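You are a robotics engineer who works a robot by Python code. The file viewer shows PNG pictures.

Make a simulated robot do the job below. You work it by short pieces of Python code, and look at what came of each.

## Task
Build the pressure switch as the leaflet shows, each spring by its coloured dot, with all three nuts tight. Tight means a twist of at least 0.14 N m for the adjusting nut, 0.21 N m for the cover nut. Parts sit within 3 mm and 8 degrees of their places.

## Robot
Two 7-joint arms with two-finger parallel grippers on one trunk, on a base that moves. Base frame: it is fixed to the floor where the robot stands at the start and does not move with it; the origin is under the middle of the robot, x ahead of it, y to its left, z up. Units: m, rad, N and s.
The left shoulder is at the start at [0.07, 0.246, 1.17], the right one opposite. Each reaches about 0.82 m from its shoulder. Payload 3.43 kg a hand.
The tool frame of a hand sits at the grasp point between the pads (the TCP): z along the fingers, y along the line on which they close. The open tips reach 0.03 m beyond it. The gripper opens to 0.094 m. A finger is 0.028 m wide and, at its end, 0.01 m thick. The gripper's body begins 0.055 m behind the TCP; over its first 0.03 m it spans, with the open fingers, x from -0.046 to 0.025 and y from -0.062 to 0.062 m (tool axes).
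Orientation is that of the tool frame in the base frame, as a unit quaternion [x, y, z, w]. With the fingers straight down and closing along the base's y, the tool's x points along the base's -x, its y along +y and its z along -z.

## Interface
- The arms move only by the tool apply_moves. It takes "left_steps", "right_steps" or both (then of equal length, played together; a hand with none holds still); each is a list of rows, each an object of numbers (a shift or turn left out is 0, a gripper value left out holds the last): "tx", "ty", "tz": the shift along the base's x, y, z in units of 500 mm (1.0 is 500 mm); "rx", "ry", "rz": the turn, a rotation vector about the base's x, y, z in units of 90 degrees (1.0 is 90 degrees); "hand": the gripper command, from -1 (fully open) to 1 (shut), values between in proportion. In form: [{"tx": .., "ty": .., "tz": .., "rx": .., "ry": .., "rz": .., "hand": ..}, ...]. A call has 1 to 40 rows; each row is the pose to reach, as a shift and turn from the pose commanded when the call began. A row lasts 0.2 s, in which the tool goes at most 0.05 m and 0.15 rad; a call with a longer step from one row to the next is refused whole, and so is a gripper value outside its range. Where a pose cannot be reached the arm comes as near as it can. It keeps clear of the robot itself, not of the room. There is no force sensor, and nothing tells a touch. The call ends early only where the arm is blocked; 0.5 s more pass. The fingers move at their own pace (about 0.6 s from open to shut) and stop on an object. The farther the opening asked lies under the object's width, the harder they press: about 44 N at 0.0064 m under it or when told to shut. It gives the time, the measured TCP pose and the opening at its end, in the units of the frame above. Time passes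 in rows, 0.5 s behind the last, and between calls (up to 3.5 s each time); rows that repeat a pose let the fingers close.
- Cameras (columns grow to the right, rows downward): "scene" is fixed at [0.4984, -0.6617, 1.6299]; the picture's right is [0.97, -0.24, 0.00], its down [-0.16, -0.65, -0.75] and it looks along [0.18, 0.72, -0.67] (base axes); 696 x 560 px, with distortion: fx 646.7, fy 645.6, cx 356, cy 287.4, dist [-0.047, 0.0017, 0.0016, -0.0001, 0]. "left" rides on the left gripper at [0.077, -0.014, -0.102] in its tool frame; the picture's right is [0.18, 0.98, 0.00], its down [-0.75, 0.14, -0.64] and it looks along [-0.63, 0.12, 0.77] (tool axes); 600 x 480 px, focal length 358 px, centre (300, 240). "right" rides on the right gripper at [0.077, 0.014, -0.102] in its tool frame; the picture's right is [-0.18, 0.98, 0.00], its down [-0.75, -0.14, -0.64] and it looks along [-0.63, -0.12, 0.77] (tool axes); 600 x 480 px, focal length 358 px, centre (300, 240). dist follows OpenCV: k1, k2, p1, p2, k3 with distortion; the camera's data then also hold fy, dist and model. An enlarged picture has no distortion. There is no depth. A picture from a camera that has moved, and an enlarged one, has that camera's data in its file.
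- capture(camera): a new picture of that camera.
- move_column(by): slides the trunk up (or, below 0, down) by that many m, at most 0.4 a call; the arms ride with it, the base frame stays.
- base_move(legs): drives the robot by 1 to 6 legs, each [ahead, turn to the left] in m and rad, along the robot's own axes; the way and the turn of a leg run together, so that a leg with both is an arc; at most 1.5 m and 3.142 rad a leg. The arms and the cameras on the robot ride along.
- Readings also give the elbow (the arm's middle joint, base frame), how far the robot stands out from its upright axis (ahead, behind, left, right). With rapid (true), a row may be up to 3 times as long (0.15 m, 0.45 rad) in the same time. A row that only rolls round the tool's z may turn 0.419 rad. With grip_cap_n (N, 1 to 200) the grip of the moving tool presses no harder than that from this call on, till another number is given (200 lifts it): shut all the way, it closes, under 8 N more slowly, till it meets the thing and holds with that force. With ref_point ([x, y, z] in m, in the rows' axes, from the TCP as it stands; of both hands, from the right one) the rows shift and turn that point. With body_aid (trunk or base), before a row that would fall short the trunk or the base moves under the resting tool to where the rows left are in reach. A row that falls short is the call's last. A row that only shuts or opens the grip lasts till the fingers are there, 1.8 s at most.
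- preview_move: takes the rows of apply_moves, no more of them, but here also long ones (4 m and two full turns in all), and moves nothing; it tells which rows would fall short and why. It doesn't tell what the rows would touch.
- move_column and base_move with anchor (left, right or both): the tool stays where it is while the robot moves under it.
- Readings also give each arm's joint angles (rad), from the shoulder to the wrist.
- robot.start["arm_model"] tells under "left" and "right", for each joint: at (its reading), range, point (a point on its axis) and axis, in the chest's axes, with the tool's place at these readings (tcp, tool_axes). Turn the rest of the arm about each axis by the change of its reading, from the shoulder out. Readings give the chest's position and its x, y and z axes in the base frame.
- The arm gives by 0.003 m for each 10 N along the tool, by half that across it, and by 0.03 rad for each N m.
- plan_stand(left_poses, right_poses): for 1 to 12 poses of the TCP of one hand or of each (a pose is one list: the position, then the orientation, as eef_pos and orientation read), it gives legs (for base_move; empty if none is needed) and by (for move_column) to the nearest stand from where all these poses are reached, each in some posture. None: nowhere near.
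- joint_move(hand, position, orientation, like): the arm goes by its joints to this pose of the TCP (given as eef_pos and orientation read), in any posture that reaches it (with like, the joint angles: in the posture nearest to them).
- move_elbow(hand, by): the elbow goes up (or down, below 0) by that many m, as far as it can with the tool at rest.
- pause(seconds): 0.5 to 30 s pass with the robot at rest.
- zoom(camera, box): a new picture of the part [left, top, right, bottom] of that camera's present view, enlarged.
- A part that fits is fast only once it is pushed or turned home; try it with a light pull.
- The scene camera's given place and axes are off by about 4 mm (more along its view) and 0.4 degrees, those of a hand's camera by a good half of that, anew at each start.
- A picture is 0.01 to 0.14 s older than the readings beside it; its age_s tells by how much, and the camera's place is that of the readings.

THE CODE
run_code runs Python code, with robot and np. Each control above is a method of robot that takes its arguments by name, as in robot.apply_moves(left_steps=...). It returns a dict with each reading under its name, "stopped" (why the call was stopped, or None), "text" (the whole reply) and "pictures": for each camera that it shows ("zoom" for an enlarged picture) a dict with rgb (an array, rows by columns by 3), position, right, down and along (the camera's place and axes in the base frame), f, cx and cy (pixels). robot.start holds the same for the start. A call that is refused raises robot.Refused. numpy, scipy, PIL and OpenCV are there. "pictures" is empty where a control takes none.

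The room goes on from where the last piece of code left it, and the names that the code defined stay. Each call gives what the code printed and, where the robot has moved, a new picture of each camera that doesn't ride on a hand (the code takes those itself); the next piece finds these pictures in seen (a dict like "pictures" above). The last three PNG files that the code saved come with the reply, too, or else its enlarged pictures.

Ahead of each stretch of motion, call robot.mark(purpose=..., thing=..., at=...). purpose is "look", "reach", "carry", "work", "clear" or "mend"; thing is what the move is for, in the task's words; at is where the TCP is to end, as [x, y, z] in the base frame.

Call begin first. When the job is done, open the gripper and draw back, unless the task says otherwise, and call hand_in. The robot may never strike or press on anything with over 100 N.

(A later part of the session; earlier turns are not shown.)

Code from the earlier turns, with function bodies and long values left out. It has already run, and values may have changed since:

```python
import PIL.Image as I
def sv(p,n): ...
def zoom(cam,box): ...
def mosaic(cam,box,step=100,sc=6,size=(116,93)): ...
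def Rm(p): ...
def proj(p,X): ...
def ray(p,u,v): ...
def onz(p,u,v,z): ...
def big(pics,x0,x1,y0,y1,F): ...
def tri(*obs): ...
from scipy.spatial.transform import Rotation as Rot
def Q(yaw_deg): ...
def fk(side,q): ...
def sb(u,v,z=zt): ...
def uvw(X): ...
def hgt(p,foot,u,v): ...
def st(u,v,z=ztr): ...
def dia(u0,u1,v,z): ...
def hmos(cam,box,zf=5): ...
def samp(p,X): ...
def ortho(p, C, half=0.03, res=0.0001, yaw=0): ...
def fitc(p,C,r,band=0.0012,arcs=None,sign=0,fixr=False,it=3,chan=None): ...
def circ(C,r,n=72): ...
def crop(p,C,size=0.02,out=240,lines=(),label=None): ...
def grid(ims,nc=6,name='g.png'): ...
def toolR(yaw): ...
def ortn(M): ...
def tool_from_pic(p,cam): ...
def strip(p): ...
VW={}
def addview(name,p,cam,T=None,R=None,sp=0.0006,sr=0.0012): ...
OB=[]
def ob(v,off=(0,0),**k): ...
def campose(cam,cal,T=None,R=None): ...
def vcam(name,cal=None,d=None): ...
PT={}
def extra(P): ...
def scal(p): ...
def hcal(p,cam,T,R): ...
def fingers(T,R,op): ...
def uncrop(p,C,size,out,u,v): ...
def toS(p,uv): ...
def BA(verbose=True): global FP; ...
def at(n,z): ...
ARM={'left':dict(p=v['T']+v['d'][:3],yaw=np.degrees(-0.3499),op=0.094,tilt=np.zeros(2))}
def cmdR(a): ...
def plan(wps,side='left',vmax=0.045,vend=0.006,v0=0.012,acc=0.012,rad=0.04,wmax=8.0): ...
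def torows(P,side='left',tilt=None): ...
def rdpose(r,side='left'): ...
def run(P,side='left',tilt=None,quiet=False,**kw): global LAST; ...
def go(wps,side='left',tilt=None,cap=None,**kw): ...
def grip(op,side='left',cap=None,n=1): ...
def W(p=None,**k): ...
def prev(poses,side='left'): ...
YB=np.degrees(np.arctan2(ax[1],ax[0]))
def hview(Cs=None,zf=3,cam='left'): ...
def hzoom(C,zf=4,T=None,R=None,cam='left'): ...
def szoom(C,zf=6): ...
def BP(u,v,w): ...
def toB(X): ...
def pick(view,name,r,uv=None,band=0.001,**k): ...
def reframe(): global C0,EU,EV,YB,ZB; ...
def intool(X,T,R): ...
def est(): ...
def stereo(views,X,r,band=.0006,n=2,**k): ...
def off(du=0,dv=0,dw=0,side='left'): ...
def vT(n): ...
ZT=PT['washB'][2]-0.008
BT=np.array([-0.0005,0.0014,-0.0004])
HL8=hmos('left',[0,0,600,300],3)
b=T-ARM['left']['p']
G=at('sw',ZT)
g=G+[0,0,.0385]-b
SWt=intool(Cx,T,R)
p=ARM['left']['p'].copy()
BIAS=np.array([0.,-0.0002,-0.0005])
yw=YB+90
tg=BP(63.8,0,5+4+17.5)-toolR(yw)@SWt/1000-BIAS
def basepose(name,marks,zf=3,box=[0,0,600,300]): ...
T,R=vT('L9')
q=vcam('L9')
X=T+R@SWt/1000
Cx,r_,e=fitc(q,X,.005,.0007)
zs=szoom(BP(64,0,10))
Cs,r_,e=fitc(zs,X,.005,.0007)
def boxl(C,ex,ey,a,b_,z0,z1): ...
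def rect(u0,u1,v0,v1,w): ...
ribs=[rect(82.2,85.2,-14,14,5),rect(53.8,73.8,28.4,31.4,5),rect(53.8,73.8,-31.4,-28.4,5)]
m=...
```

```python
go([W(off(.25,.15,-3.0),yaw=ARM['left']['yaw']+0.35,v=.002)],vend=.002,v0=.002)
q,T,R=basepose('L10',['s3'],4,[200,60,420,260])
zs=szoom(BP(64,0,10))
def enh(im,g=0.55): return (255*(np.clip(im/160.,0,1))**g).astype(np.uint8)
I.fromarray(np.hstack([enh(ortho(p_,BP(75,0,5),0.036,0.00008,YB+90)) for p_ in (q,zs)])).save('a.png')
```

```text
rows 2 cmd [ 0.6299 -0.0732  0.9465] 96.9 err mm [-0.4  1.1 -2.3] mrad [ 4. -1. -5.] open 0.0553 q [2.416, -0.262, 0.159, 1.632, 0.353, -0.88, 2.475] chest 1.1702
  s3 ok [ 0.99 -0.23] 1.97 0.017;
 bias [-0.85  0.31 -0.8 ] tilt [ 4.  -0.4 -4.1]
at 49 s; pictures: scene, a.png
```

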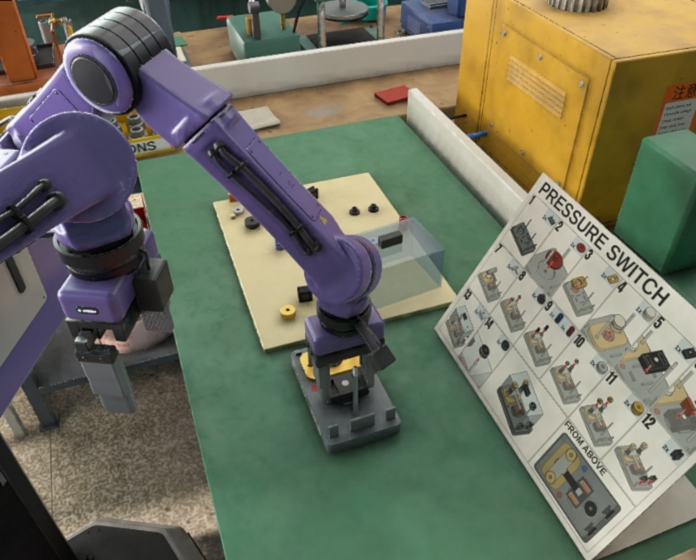

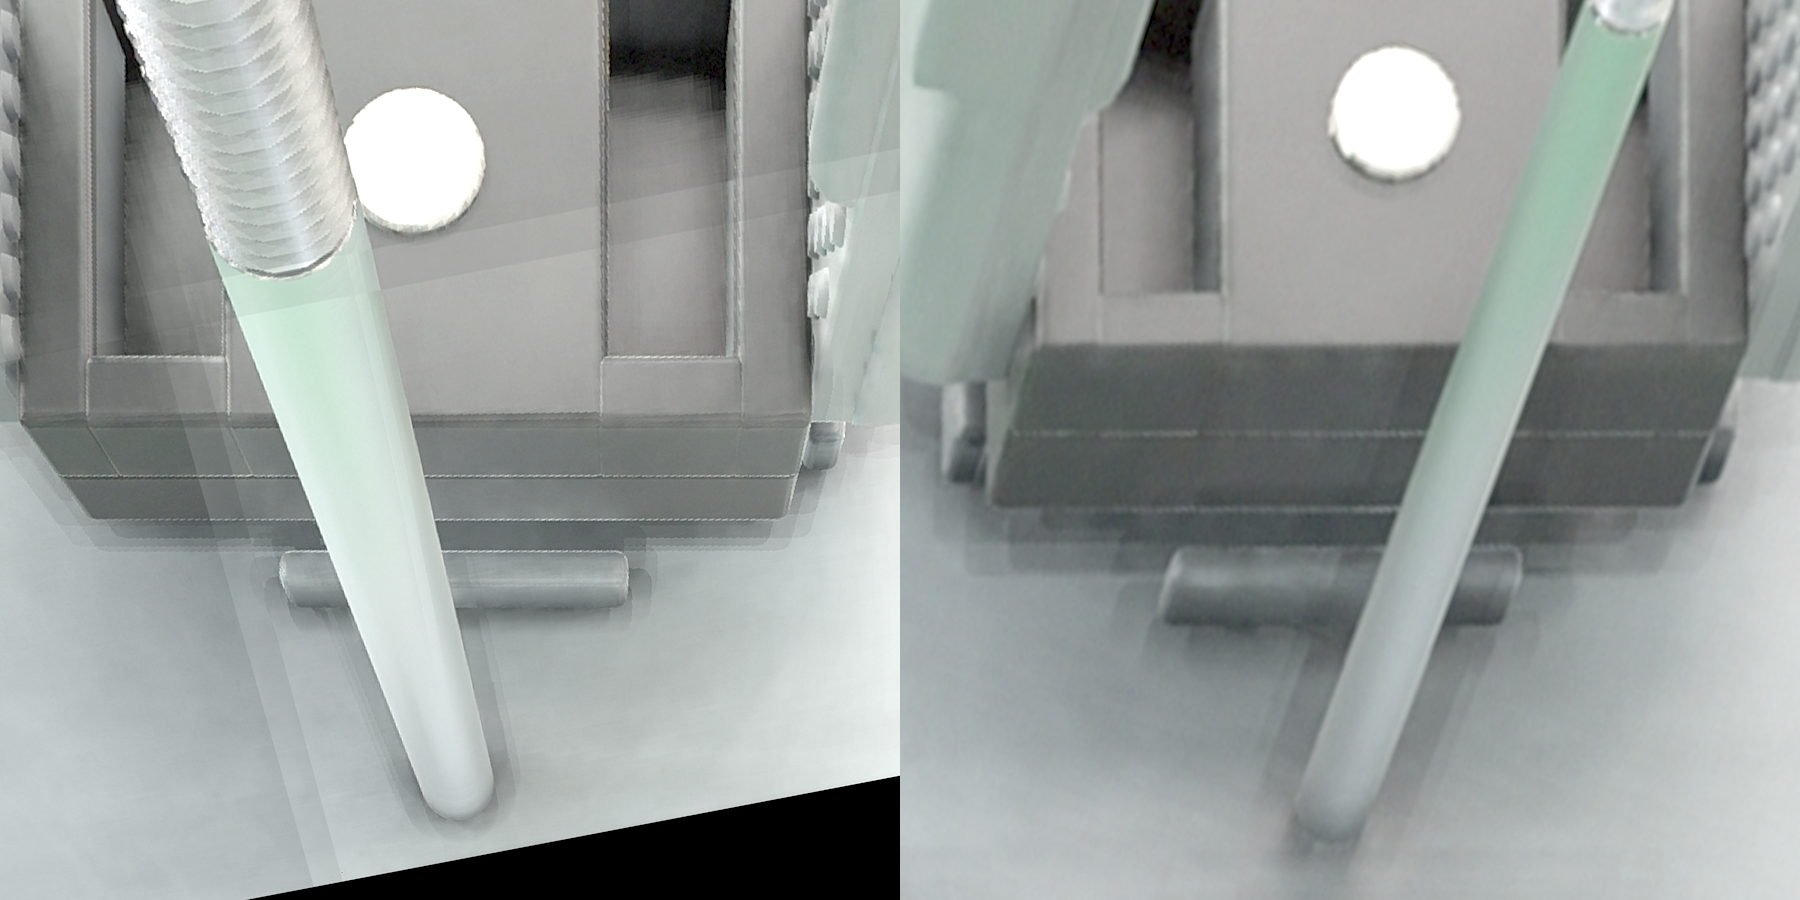

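```python
go([W(off(1.05,.85,0),v=.002)],vend=.002,v0=.002)
q,T,R=basepose('L11',['s3'],4,[200,60,420,260])
zs=szoom(BP(64,0,10))
I.fromarray(np.hstack([enh(ortho(p_,BP(75,0,5),0.036,0.00008,YB+90)) for p_ in (q,zs)])).save('a.png')
```

```text
rows 1 cmd [ 0.6309 -0.0741  0.9465] 96.9 err mm [-1.4  0.9 -1.4] mrad [ 4. -1. -5.] open 0.0553 q [2.414, -0.262, 0.157, 1.628, 0.353, -0.883, 2.475] chest 1.1702
  s3 ok [ 0.69 -0.9 ] 1.97 0.019;
 bias [-0.71  0.77 -0.41] tilt [ 4.3 -1.1 -3.5]
at 50 s; pictures: scene, a.png
```

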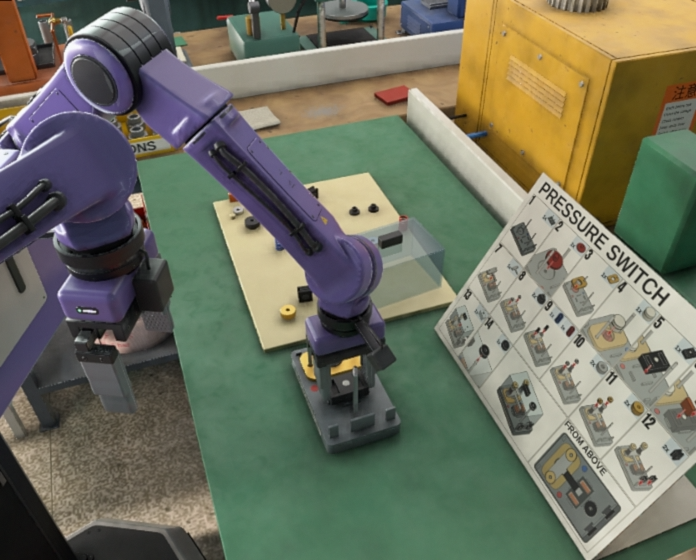

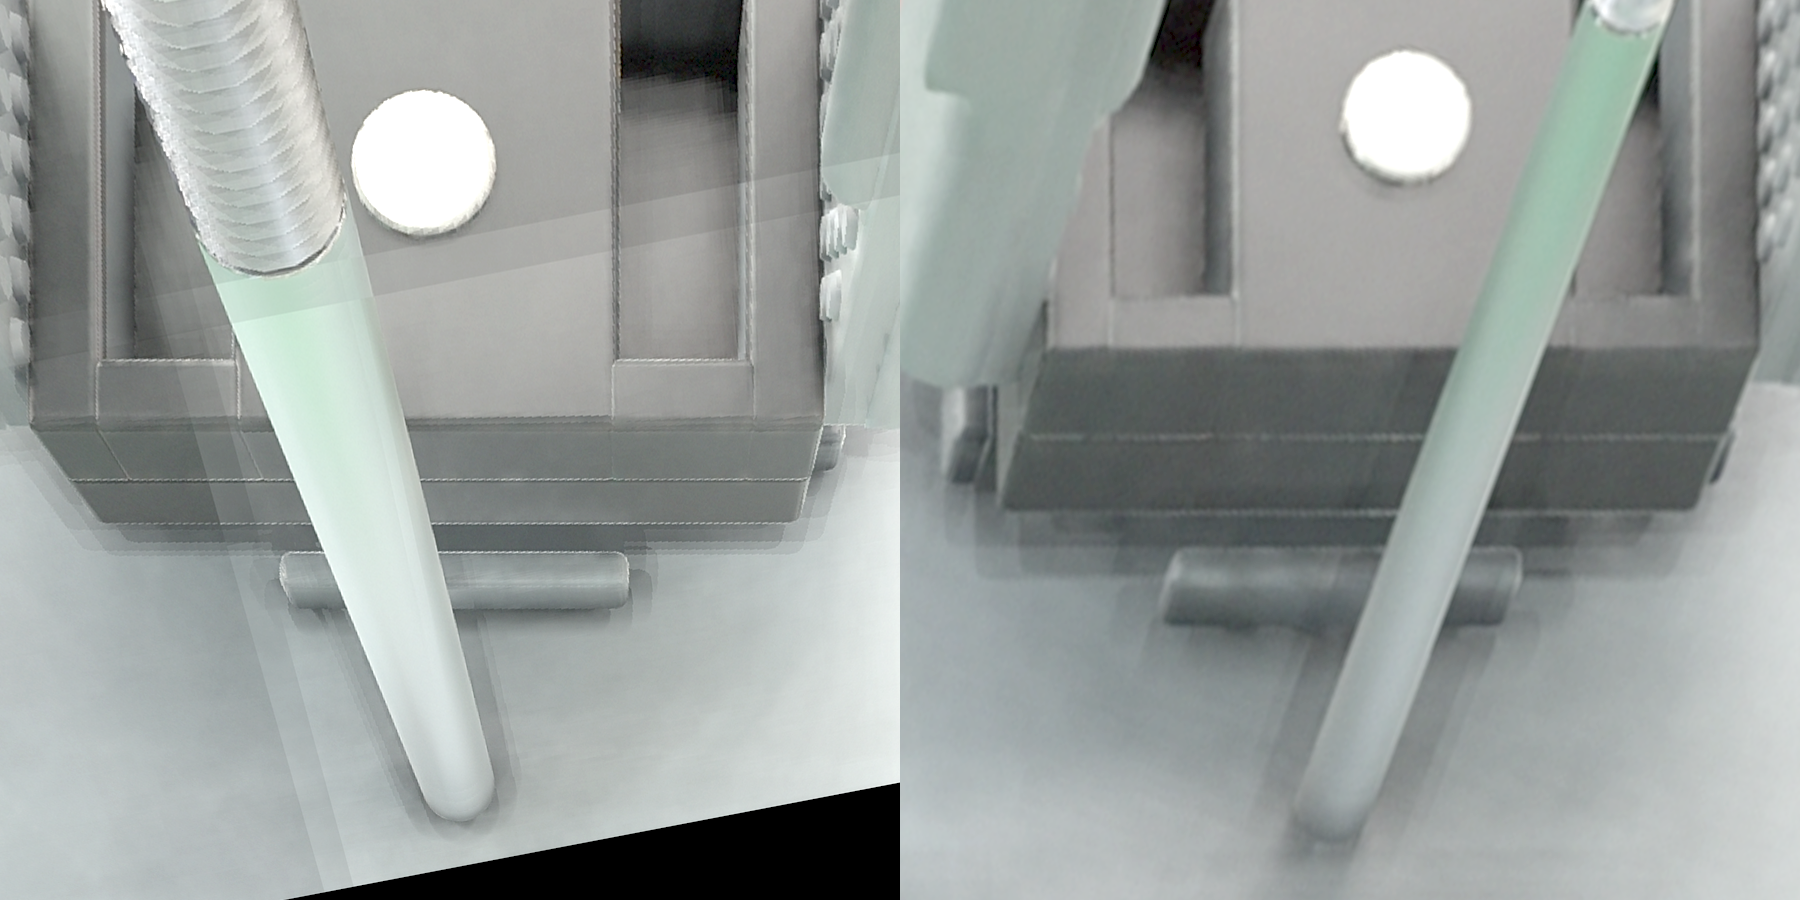

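```python
p1=off(.7,0.05,0)
run([[*p1,ARM['left']['yaw'],0],[*(p1-[0,0,.0015]),ARM['left']['yaw'],0],[*(p1-[0,0,.0035]),ARM['left']['yaw'],0]])
q,T,R=basepose('L12',['s3'],4,[200,60,420,260])
zs=szoom(BP(64,0,10))
I.fromarray(np.hstack([enh(ortho(p_,BP(75,0,5),0.036,0.00008,YB+90)) for p_ in (q,zs)])).save('a.png')
```

```text
rows 3 cmd [ 0.631  -0.0748  0.943 ] 96.9 err mm [-1.1  0.8 -1.6] mrad [ 4. -1. -5.] open 0.0553 q [2.403, -0.265, 0.157, 1.623, 0.353, -0.876, 2.475] chest 1.1702
  s3 out;
 bias [-0.51  0.17 -1.01] tilt [ 3.8 -0.5 -3.2]
at 51 s; pictures: scene, a.png
```

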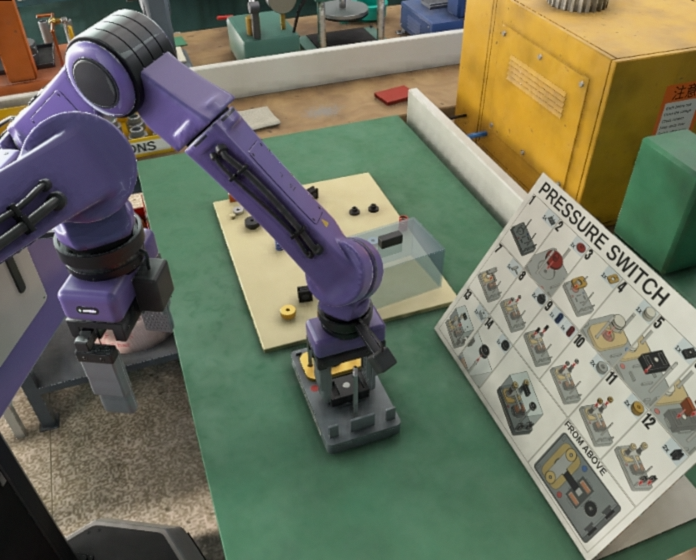

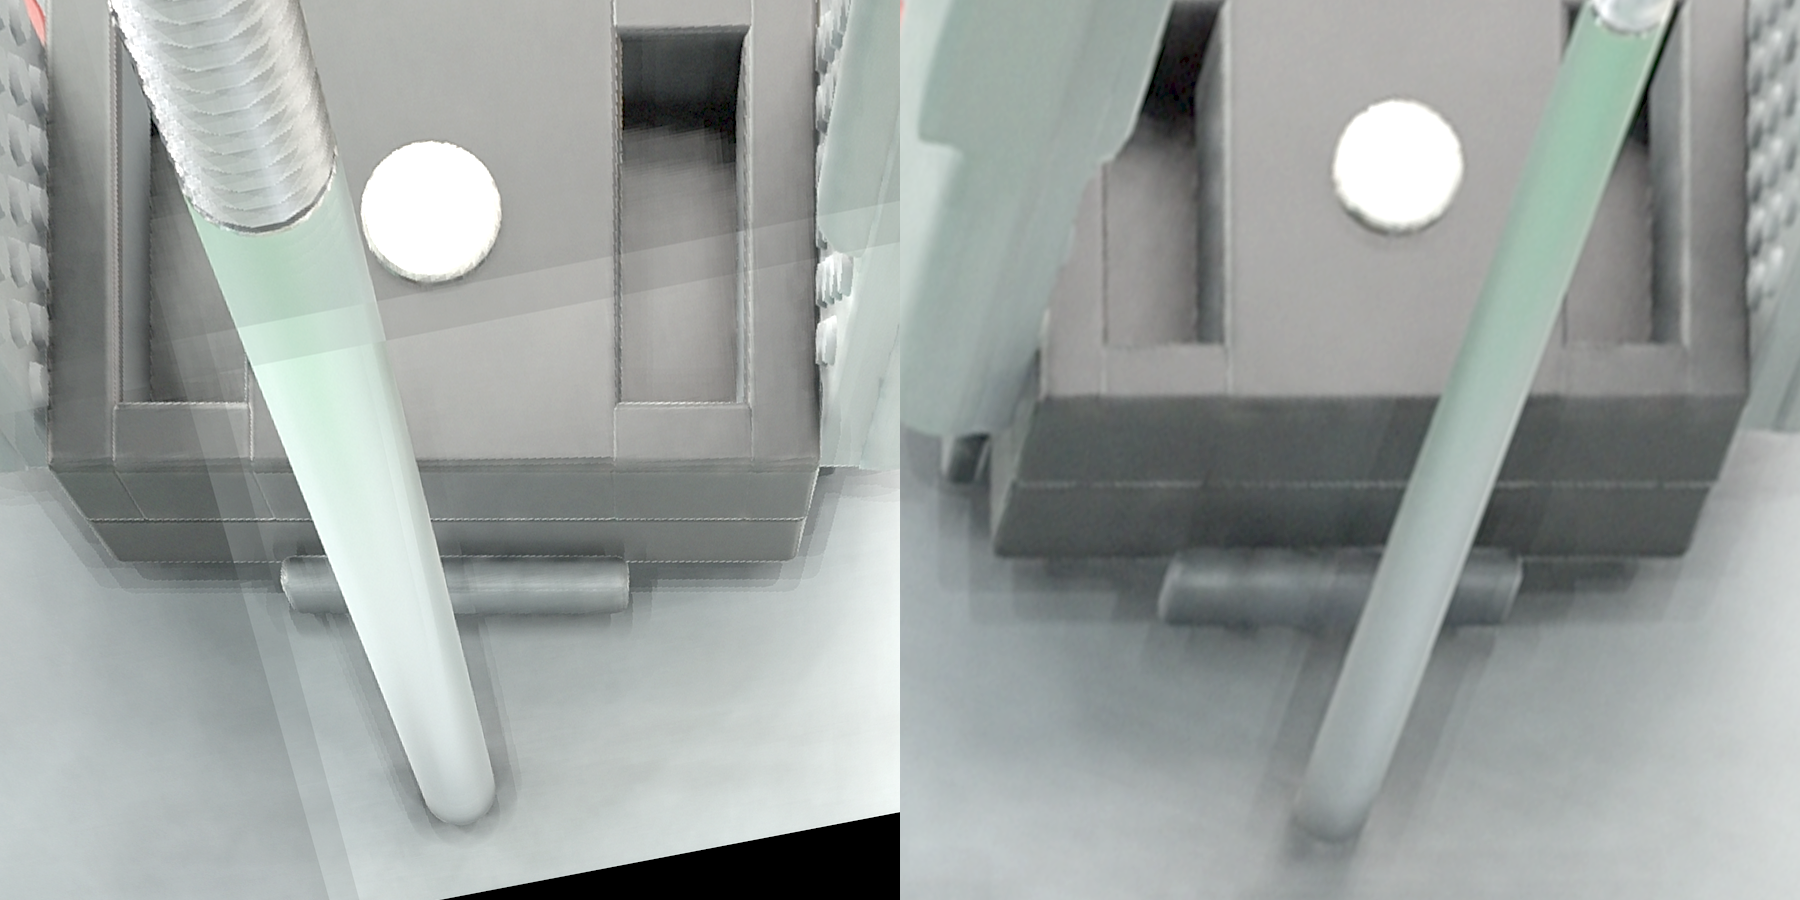

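```python
go([W(off(0,0,-2.6),v=.002)],vend=.002,v0=.002)
zs=szoom(BP(64,0,10));sv(zs,'c.png')
Cs,r_,e=fitc(zs,BP(64,0,17.5),.005,.0007);print(toB(Cs))
q1=vcam('L1');q0=vcam('L0');qs=vcam('S');q3=vcam('L3');q5=vcam('L5');q2=vcam('L2')
cB=[tri((qs,745,935),(q3,1537,674),(q1,978,160)),tri((qs,730,950),(q3,1537,703),(q1,947,137)),tri((qs,814,971),(q3,1386,711),(q1,916,260))]
for c_ in cB: print(c_)
print(tri((qs,200,241),(q0,1885,368)),tri((qs,273,232),(q0,1856,464)))
I.fromarray(np.hstack([ortho(p_,[0.633,0.0925,ZT+.018],0.025,0.0001,0) for p_ in (q1,q3,q5)])).save('a.png')
I.fromarray(np.hstack([ortho(p_,[0.527,0.482,ZT+.018],0.025,0.0001,0) for p_ in (q0,q2,qs)])).save('b.png')
```

```text
rows 2 cmd [ 0.631  -0.0748  0.9404] 96.9 err mm [-1.1  2.2  0.1] mrad [ 4. -1. -5.] open 0.0553 q [2.4, -0.265, 0.155, 1.621, 0.351, -0.874, 2.473] chest 1.1703
[63.2074  0.2897 17.5   ]
(array([0.6257, 0.1023, 0.907 ]), [1.9, 2.7, 1.3])
(array([0.6224, 0.0977, 0.9117]), [2.3, 2.8, 1.1])
(array([0.6409, 0.0833, 0.9069]), [2.3, 3.1, 1.4])
(array([0.5144, 0.4856, 0.9102]), [0.1, 0.1]) (array([0.5391, 0.4867, 0.9091]), [0.3, 0.3])
at 51 s; pictures: scene, c.png, a.png, b.png
```

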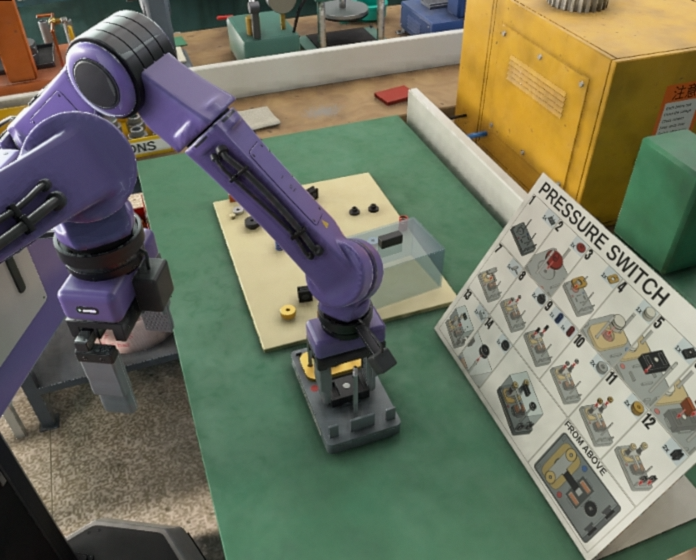

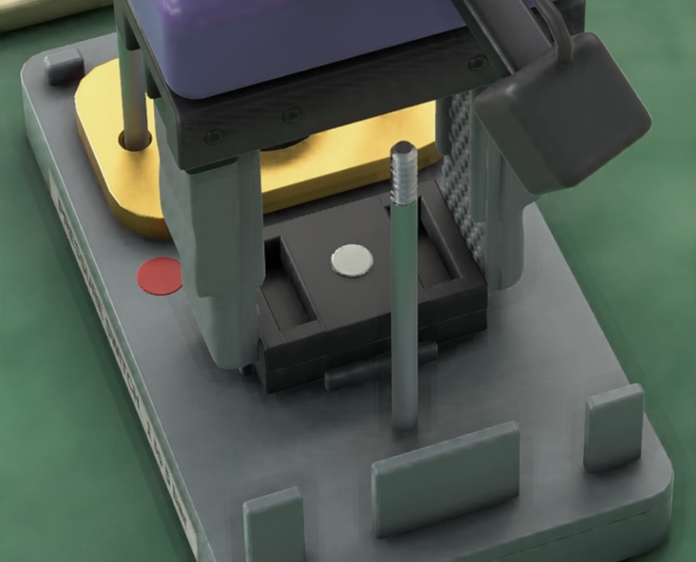

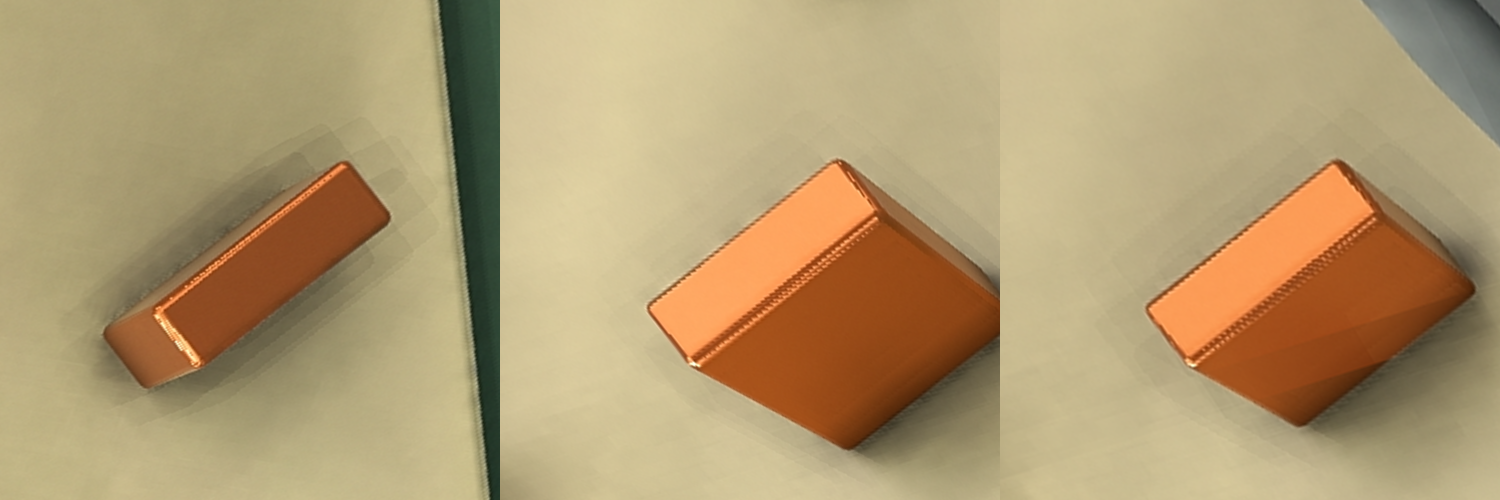

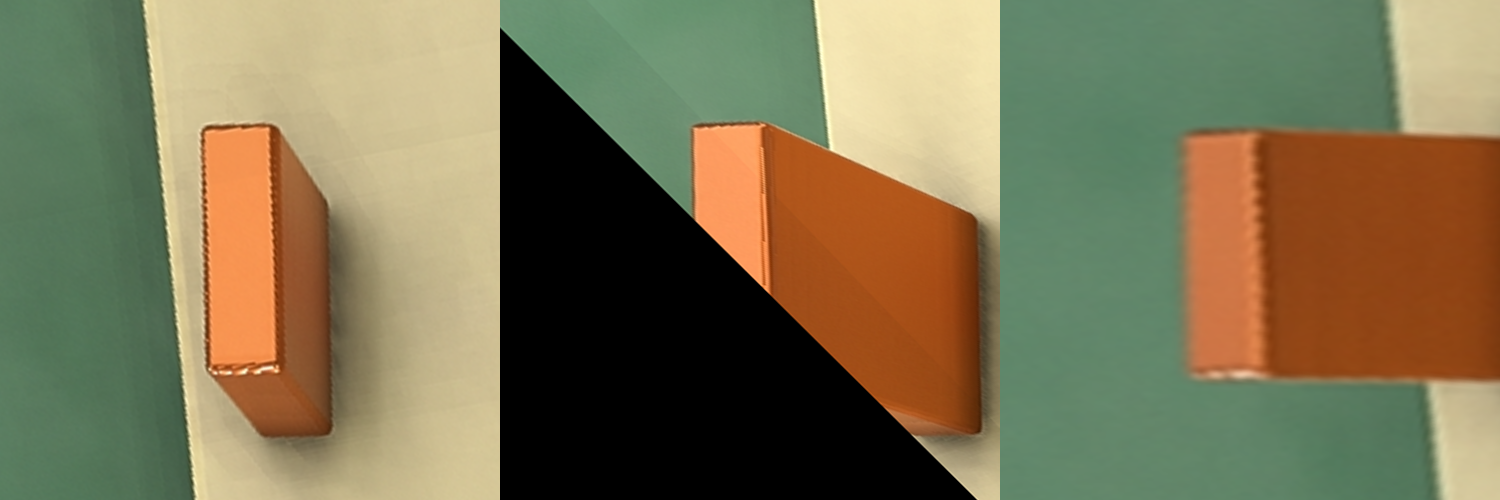

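```python
p=ARM['left']['p'].copy()
robot.mark(purpose='clear',thing='switch block',at=[p[0],p[1],1.035])
grip(0.066)
G=np.array([0.6317,0.0906,ZT]);BIAS=np.array([-0.0003,0.0005,-0.0006])
robot.mark(purpose='reach',thing='first orange contact',at=(G+[0,0,.0405]).tolist())
go([W([p[0],p[1],1.04],r=0.02),W([G[0],G[1]-0.01,1.04],op=0.022,yaw=127.8,r=0.025),W(G+[0,0,.064]-BIAS,v=.03)])
q,T,R=basepose('L13',['nutB','s1','s2','red','blue'])
I.fromarray(ortho(q,G+[0,0,.019],0.025,0.0001,127.8)).save('a.png');sv(q,'b.png');sv(szoom(BP(64,0,10)),'c.png')
```

```text
rows 1 cmd [ 0.631  -0.0748  0.9404] 96.9 err mm [-0.6  1.2 -1.8] mrad [ 4. -4. -5.] open 0.0663 q [2.398, -0.267, 0.155, 1.621, 0.351, -0.869, 2.471] chest 1.1702
rows 11 cmd [0.632  0.0901 0.9553] 127.8 err mm [-0.8  1.2 -1.1] mrad [-2.  1. -0.] open 0.0221 q [2.574, -0.08, -0.108, 1.963, 0.405, -0.733, 2.548] chest 1.1701
  nutB BAD [-0.19 -0.71] 3.06 0.142;  s1 out;  s2 out;  red out;  blue out;
 bias [-0.56  0.89 -0.63] tilt [-1.7  1.9  1.3]
at 55 s; pictures: scene, a.png, b.png, c.png
```

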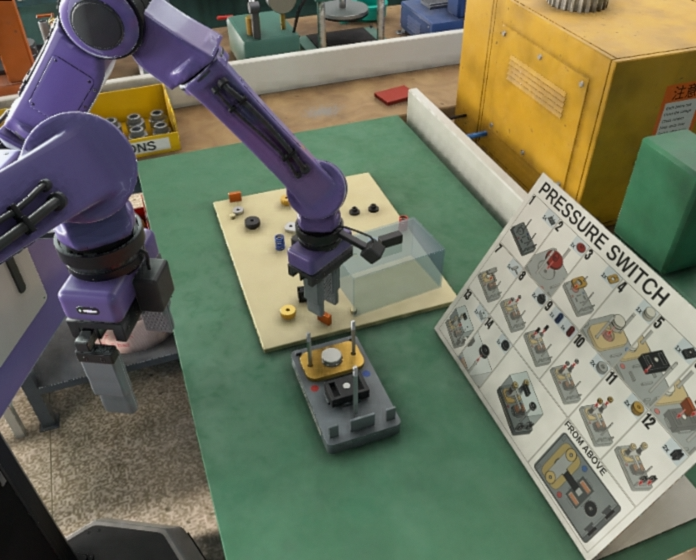

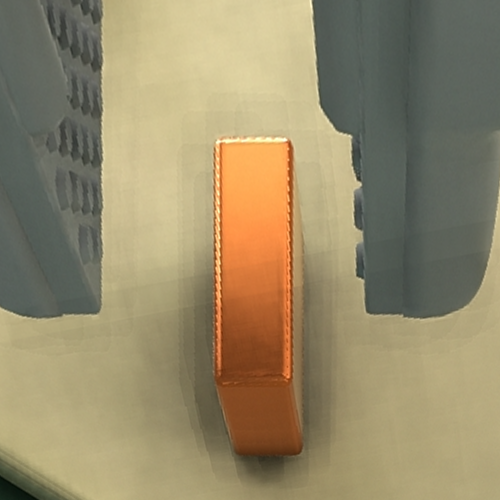

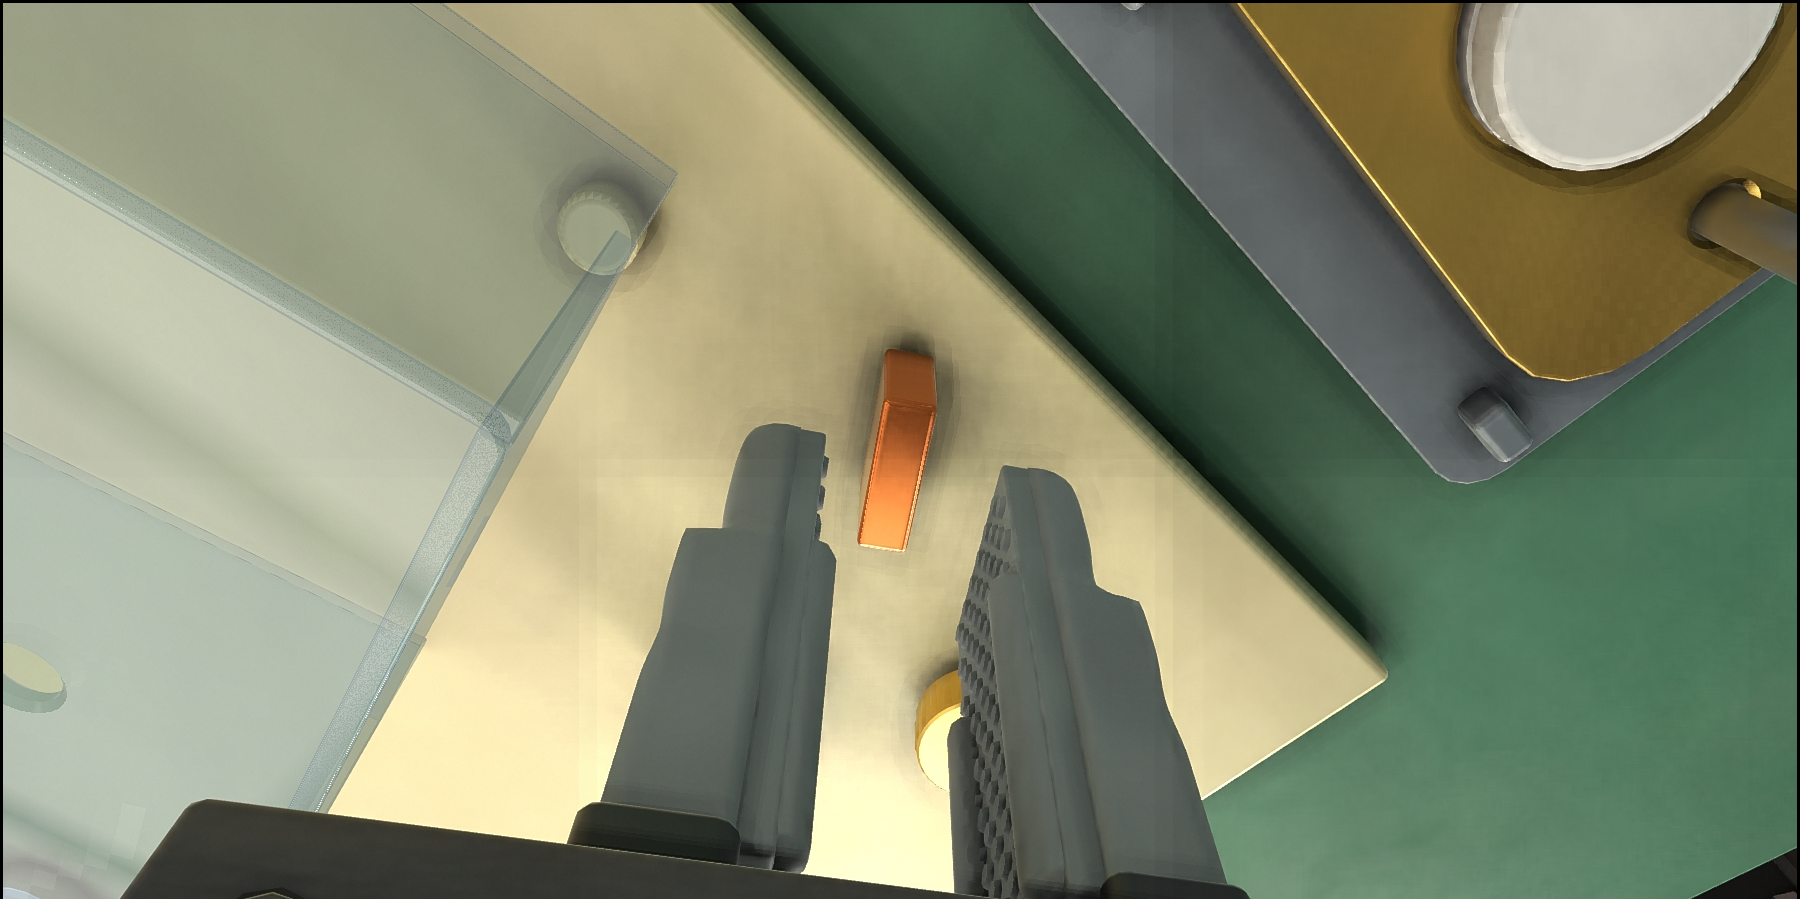

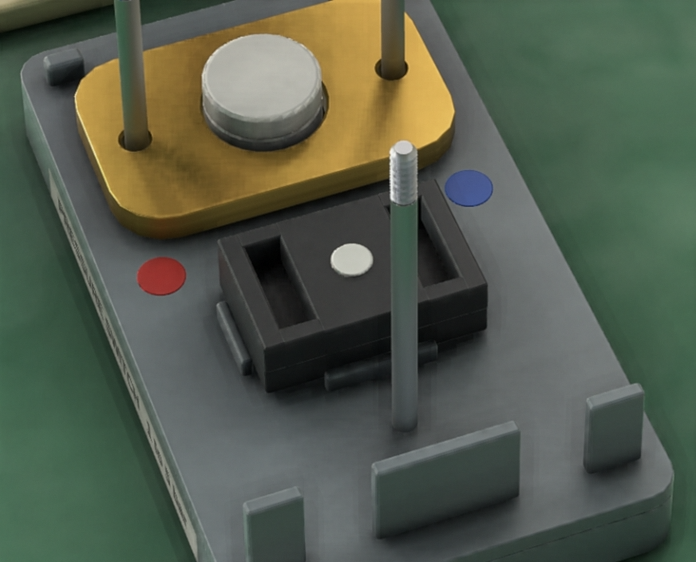

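```python
def exy(yaw):
    cs,sn=np.cos(np.radians(yaw)),np.sin(np.radians(yaw));return np.array([cs,sn,0]),np.array([-sn,cs,0])
ex,ey=exy(127.8);G=G-0.001*ex-0.0004*ey;b=T-ARM['left']['p']
go([W(G+[0,0,.041]-b,v=.012)],vend=.004);grip(0,cap=20)
p=ARM['left']['p'].copy();BIAS=np.array([-0.0003,0.0003,-0.0006])
yw=YB+90;tg=BP(63.6,-17.8,17+3+41)-BIAS
robot.mark(purpose='carry',thing='first orange contact into the slot of the switch block',at=(tg-[0,0,.012]).tolist())
go([W([p[0],p[1],1.045],r=0.025),W([tg[0],tg[1],1.045],yaw=yw+.3,r=0.015),W(tg,v=0.03)],vend=.004)
q,T,R=basepose('L14',['s3','red','blue'],4,[180,60,480,280])
zs=szoom(BP(64,0,20))
I.fromarray(np.hstack([enh(ortho(p_,BP(64,-10,17),0.036,0.00008,YB+90),.7) for p_ in (q,zs)])).save('a.png')
```

```text
rows 3 cmd [0.6332 0.0892 0.9324] 127.8 err mm [ 0.5  1.7 -0.1] mrad [-1. -2.  2.] open 0.0221 q [2.506, -0.077, -0.106, 1.944, 0.401, -0.674, 2.525] chest 1.1701
rows 1 cmd [0.6332 0.0892 0.9324] 127.8 err mm [-0.3  0.5 -1.4] mrad [-1. -2.  2.] open 0.0071 q [2.508, -0.077, -0.106, 1.944, 0.403, -0.677, 2.525] chest 1.1701
rows 11 cmd [ 0.6128 -0.0754  0.9629] 96.9 err mm [ 0.   1.1 -1.4] mrad [ 6.  0. -3.] open 0.0071 q [2.489, -0.271, 0.19, 1.691, 0.365, -0.892, 2.496] chest 1.1704
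  s3 ok [-0.01  0.47] 2.0 0.033;  red BAD [0.31 0.32] 6.32 0.233;  blue out;
 bias [-0.27  0.14 -1.05] tilt [ 5.7  1.  -2.5]
at 59 s; pictures: scene, a.png
```

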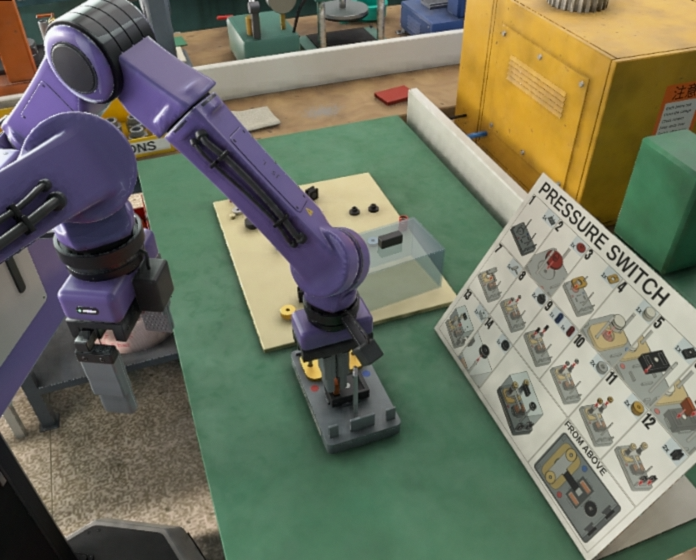

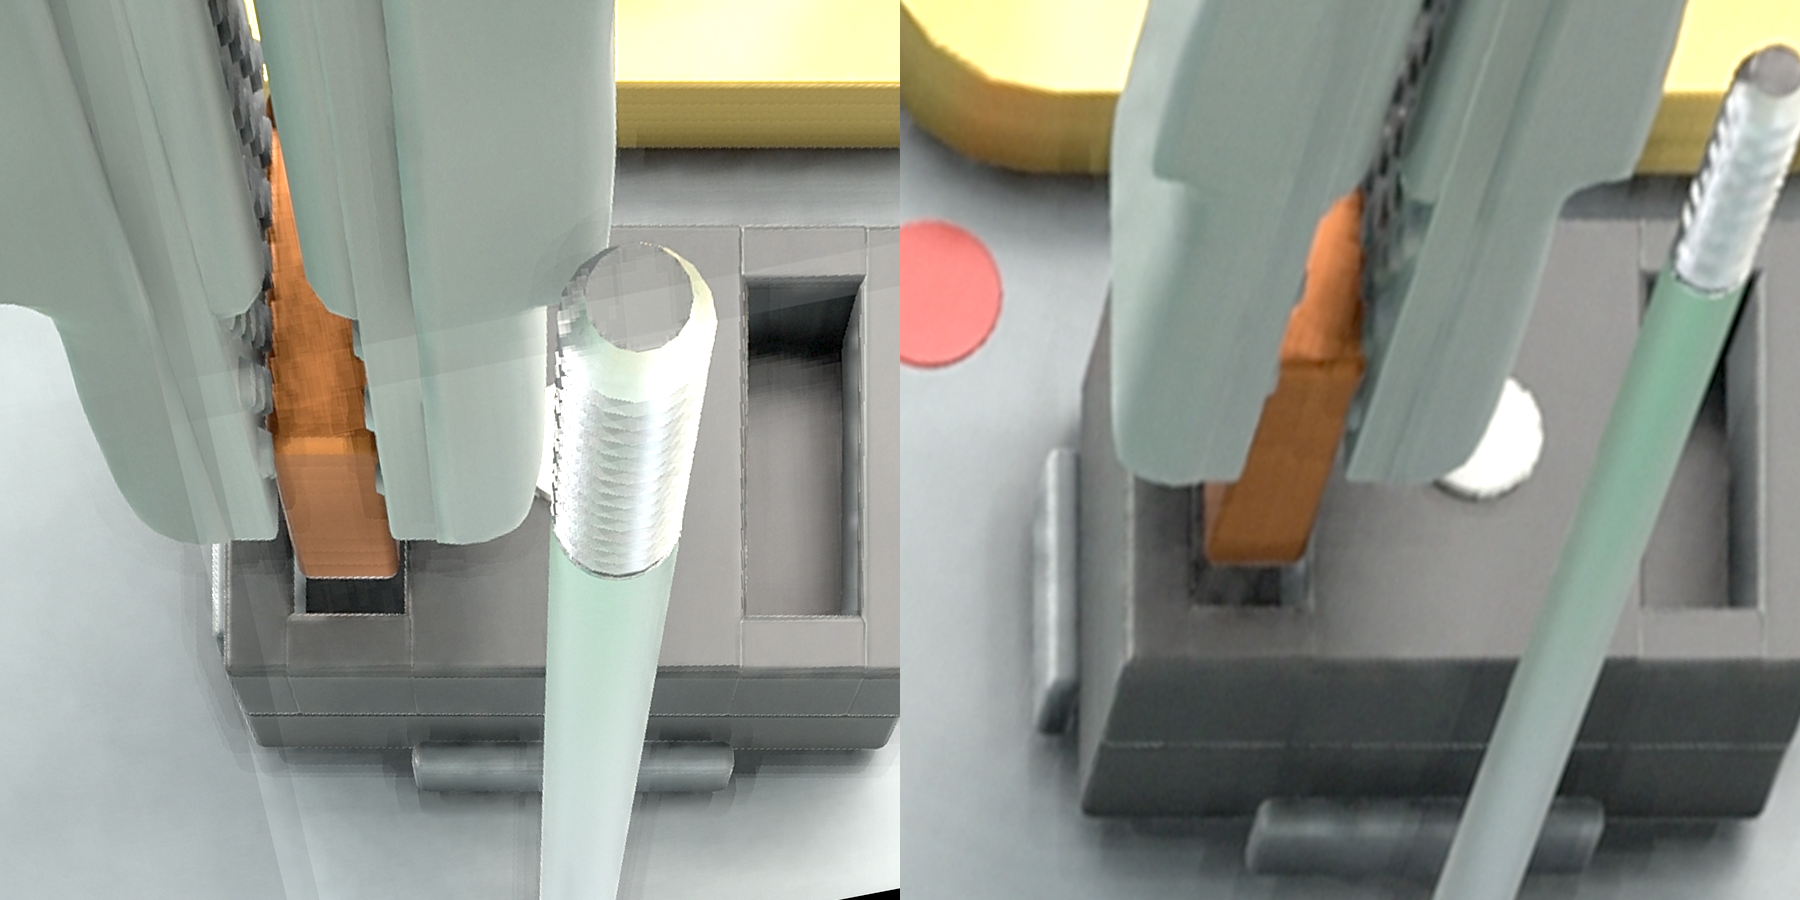

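```python
go([W(off(.35,0,-2),v=.002,r=.0005),W(off(.35,0,-11.8),v=.003)],vend=.002,v0=.002)
q,T,R=basepose('L15',['s3'],4,[180,60,480,280])
zs=szoom(BP(64,0,20))
I.fromarray(np.hstack([enh(ortho(p_,BP(64,-10,17),0.036,0.00008,YB+90),.7) for p_ in (q,zs)])).save('a.png')
```

```text
rows 5 cmd [ 0.6128 -0.0758  0.9511] 96.9 err mm [ 0.2 -0.2  2.4] mrad [ 4. -1. -3.] open 0.0071 q [2.468, -0.276, 0.187, 1.689, 0.361, -0.866, 2.485] chest 1.1712
  s3 ok [ 0.47 -0.99] 1.94 0.025;
 bias [-0.66  0.6   0.52] tilt [ 3.4 -2.  -2.4]
at 61 s; pictures: scene, a.png
```

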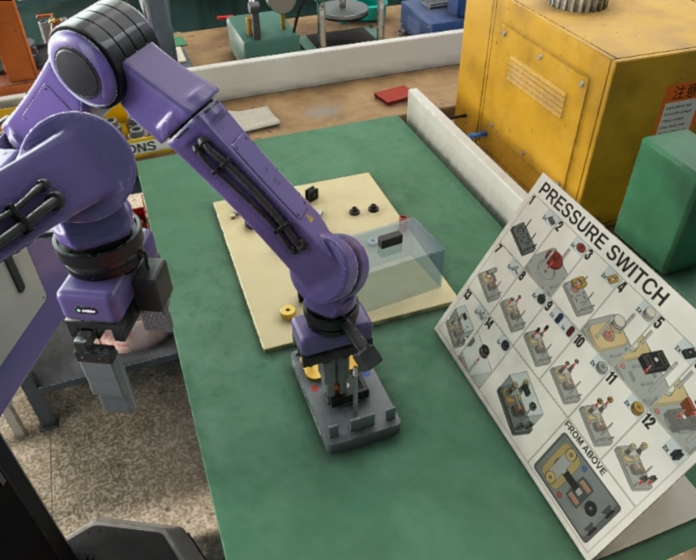

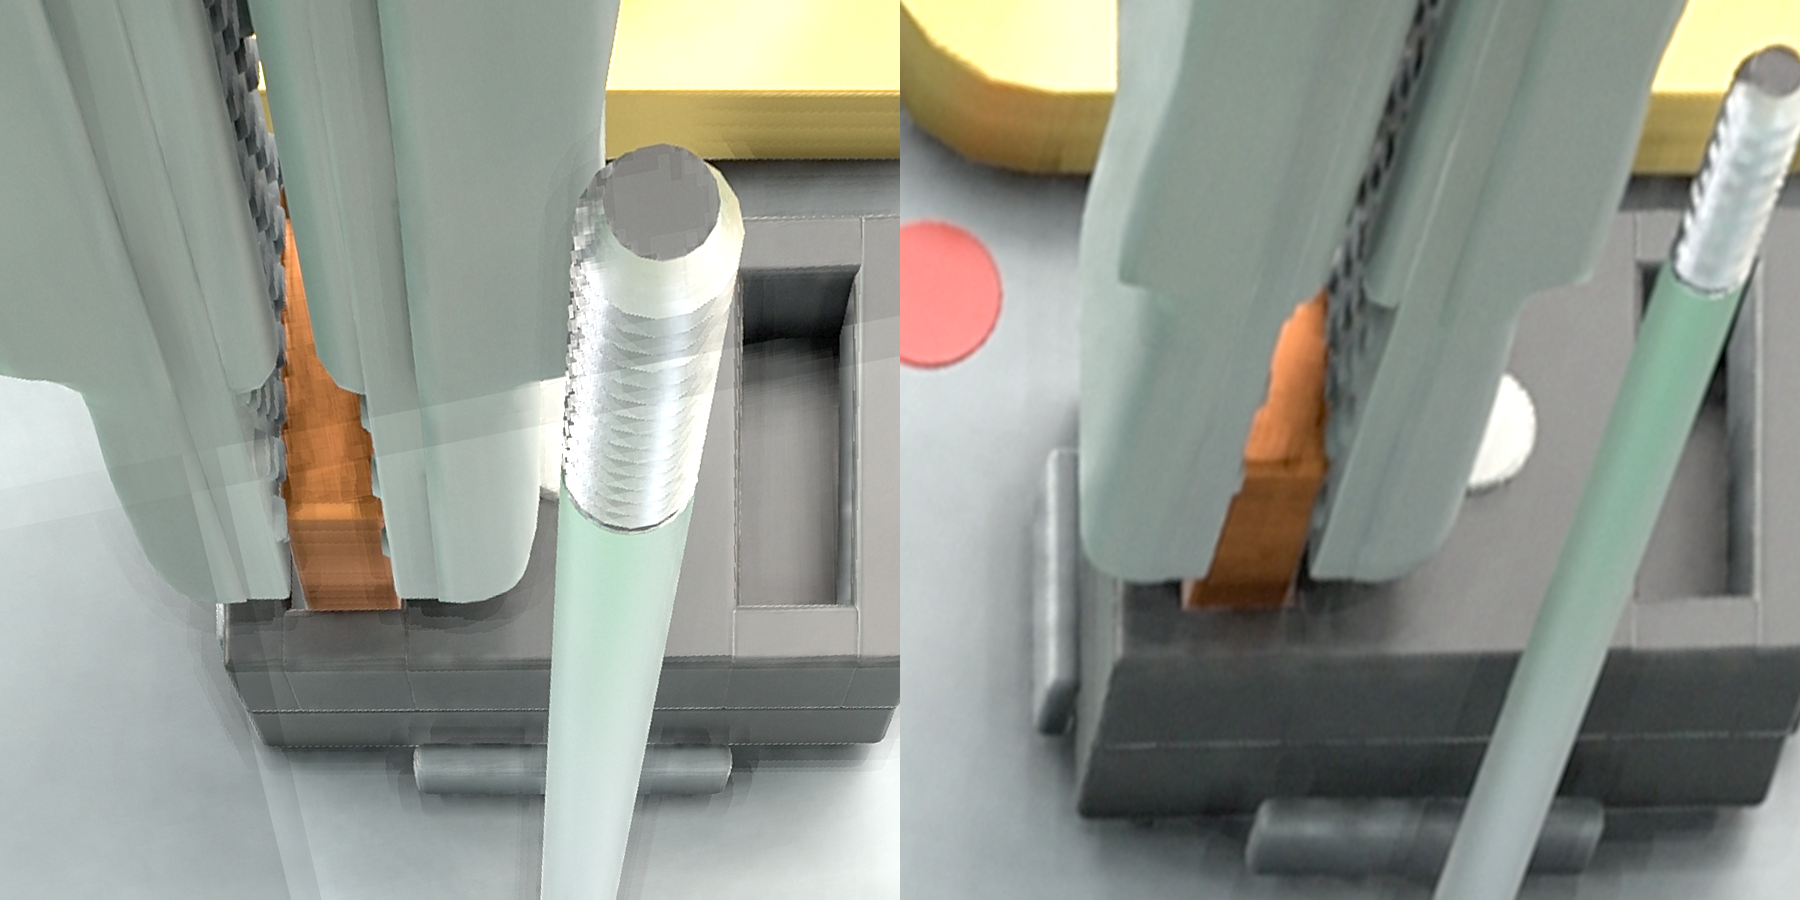

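```python
p=ARM['left']['p'].copy()
robot.mark(purpose='clear',thing='first orange contact',at=[p[0],p[1],1.035])
run([[*(p+[0,0,.001]),ARM['left']['yaw'],0.018]]*2)
G=np.array([0.5270,0.4829,ZT]);BIAS=np.array([-0.0003,0.0007,-0.0005])
robot.mark(purpose='reach',thing='second orange contact',at=(G+[0,0,.042]).tolist())
go([W([p[0],p[1],1.045],r=0.02),W([G[0]+.01,G[1]-0.06,1.02],op=0.022,yaw=1.2,r=0.04),W(G+[0,0,.085]-BIAS,r=.012),W(G+[0,0,.064]-BIAS,v=.03)])
q,T,R=basepose('L16',['blk','nutA'])
I.fromarray(ortho(q,G+[0,0,.0195],0.025,0.0001,1.2)).save('a.png')
zs=szoom(BP(64,0,10));sv(zs,'b.png')
I.fromarray(enh(ortho(zs,BP(64,0,17),0.036,0.00008,YB+90),.7)).save('c.png')
```

```text
rows 2 cmd [ 0.6128 -0.0758  0.9521] 96.9 err mm [ 0.9  1.  -1.8] mrad [ 4. -1. -3.] open 0.0178 q [2.464, -0.276, 0.185, 1.691, 0.36, -0.859, 2.482] chest 1.1696
rows 19 cmd [0.5273 0.4822 0.9552] 1.2 err mm [-0.9  2.3 -1.4] mrad [0. 0. 1.] open 0.0217 q [2.728, 0.41, -1.089, 1.99, 0.511, -0.733, -0.826] chest 1.1693
  blk ok [ 0.1  -0.58] 3.38 0.018;  nutA BAD [-0.63 -0.38] 3.71 0.182;
 bias [-0.41  1.17 -0.63] tilt [0.6 0.2 0.8]
at 66 s; pictures: scene, a.png, b.png, c.png
```

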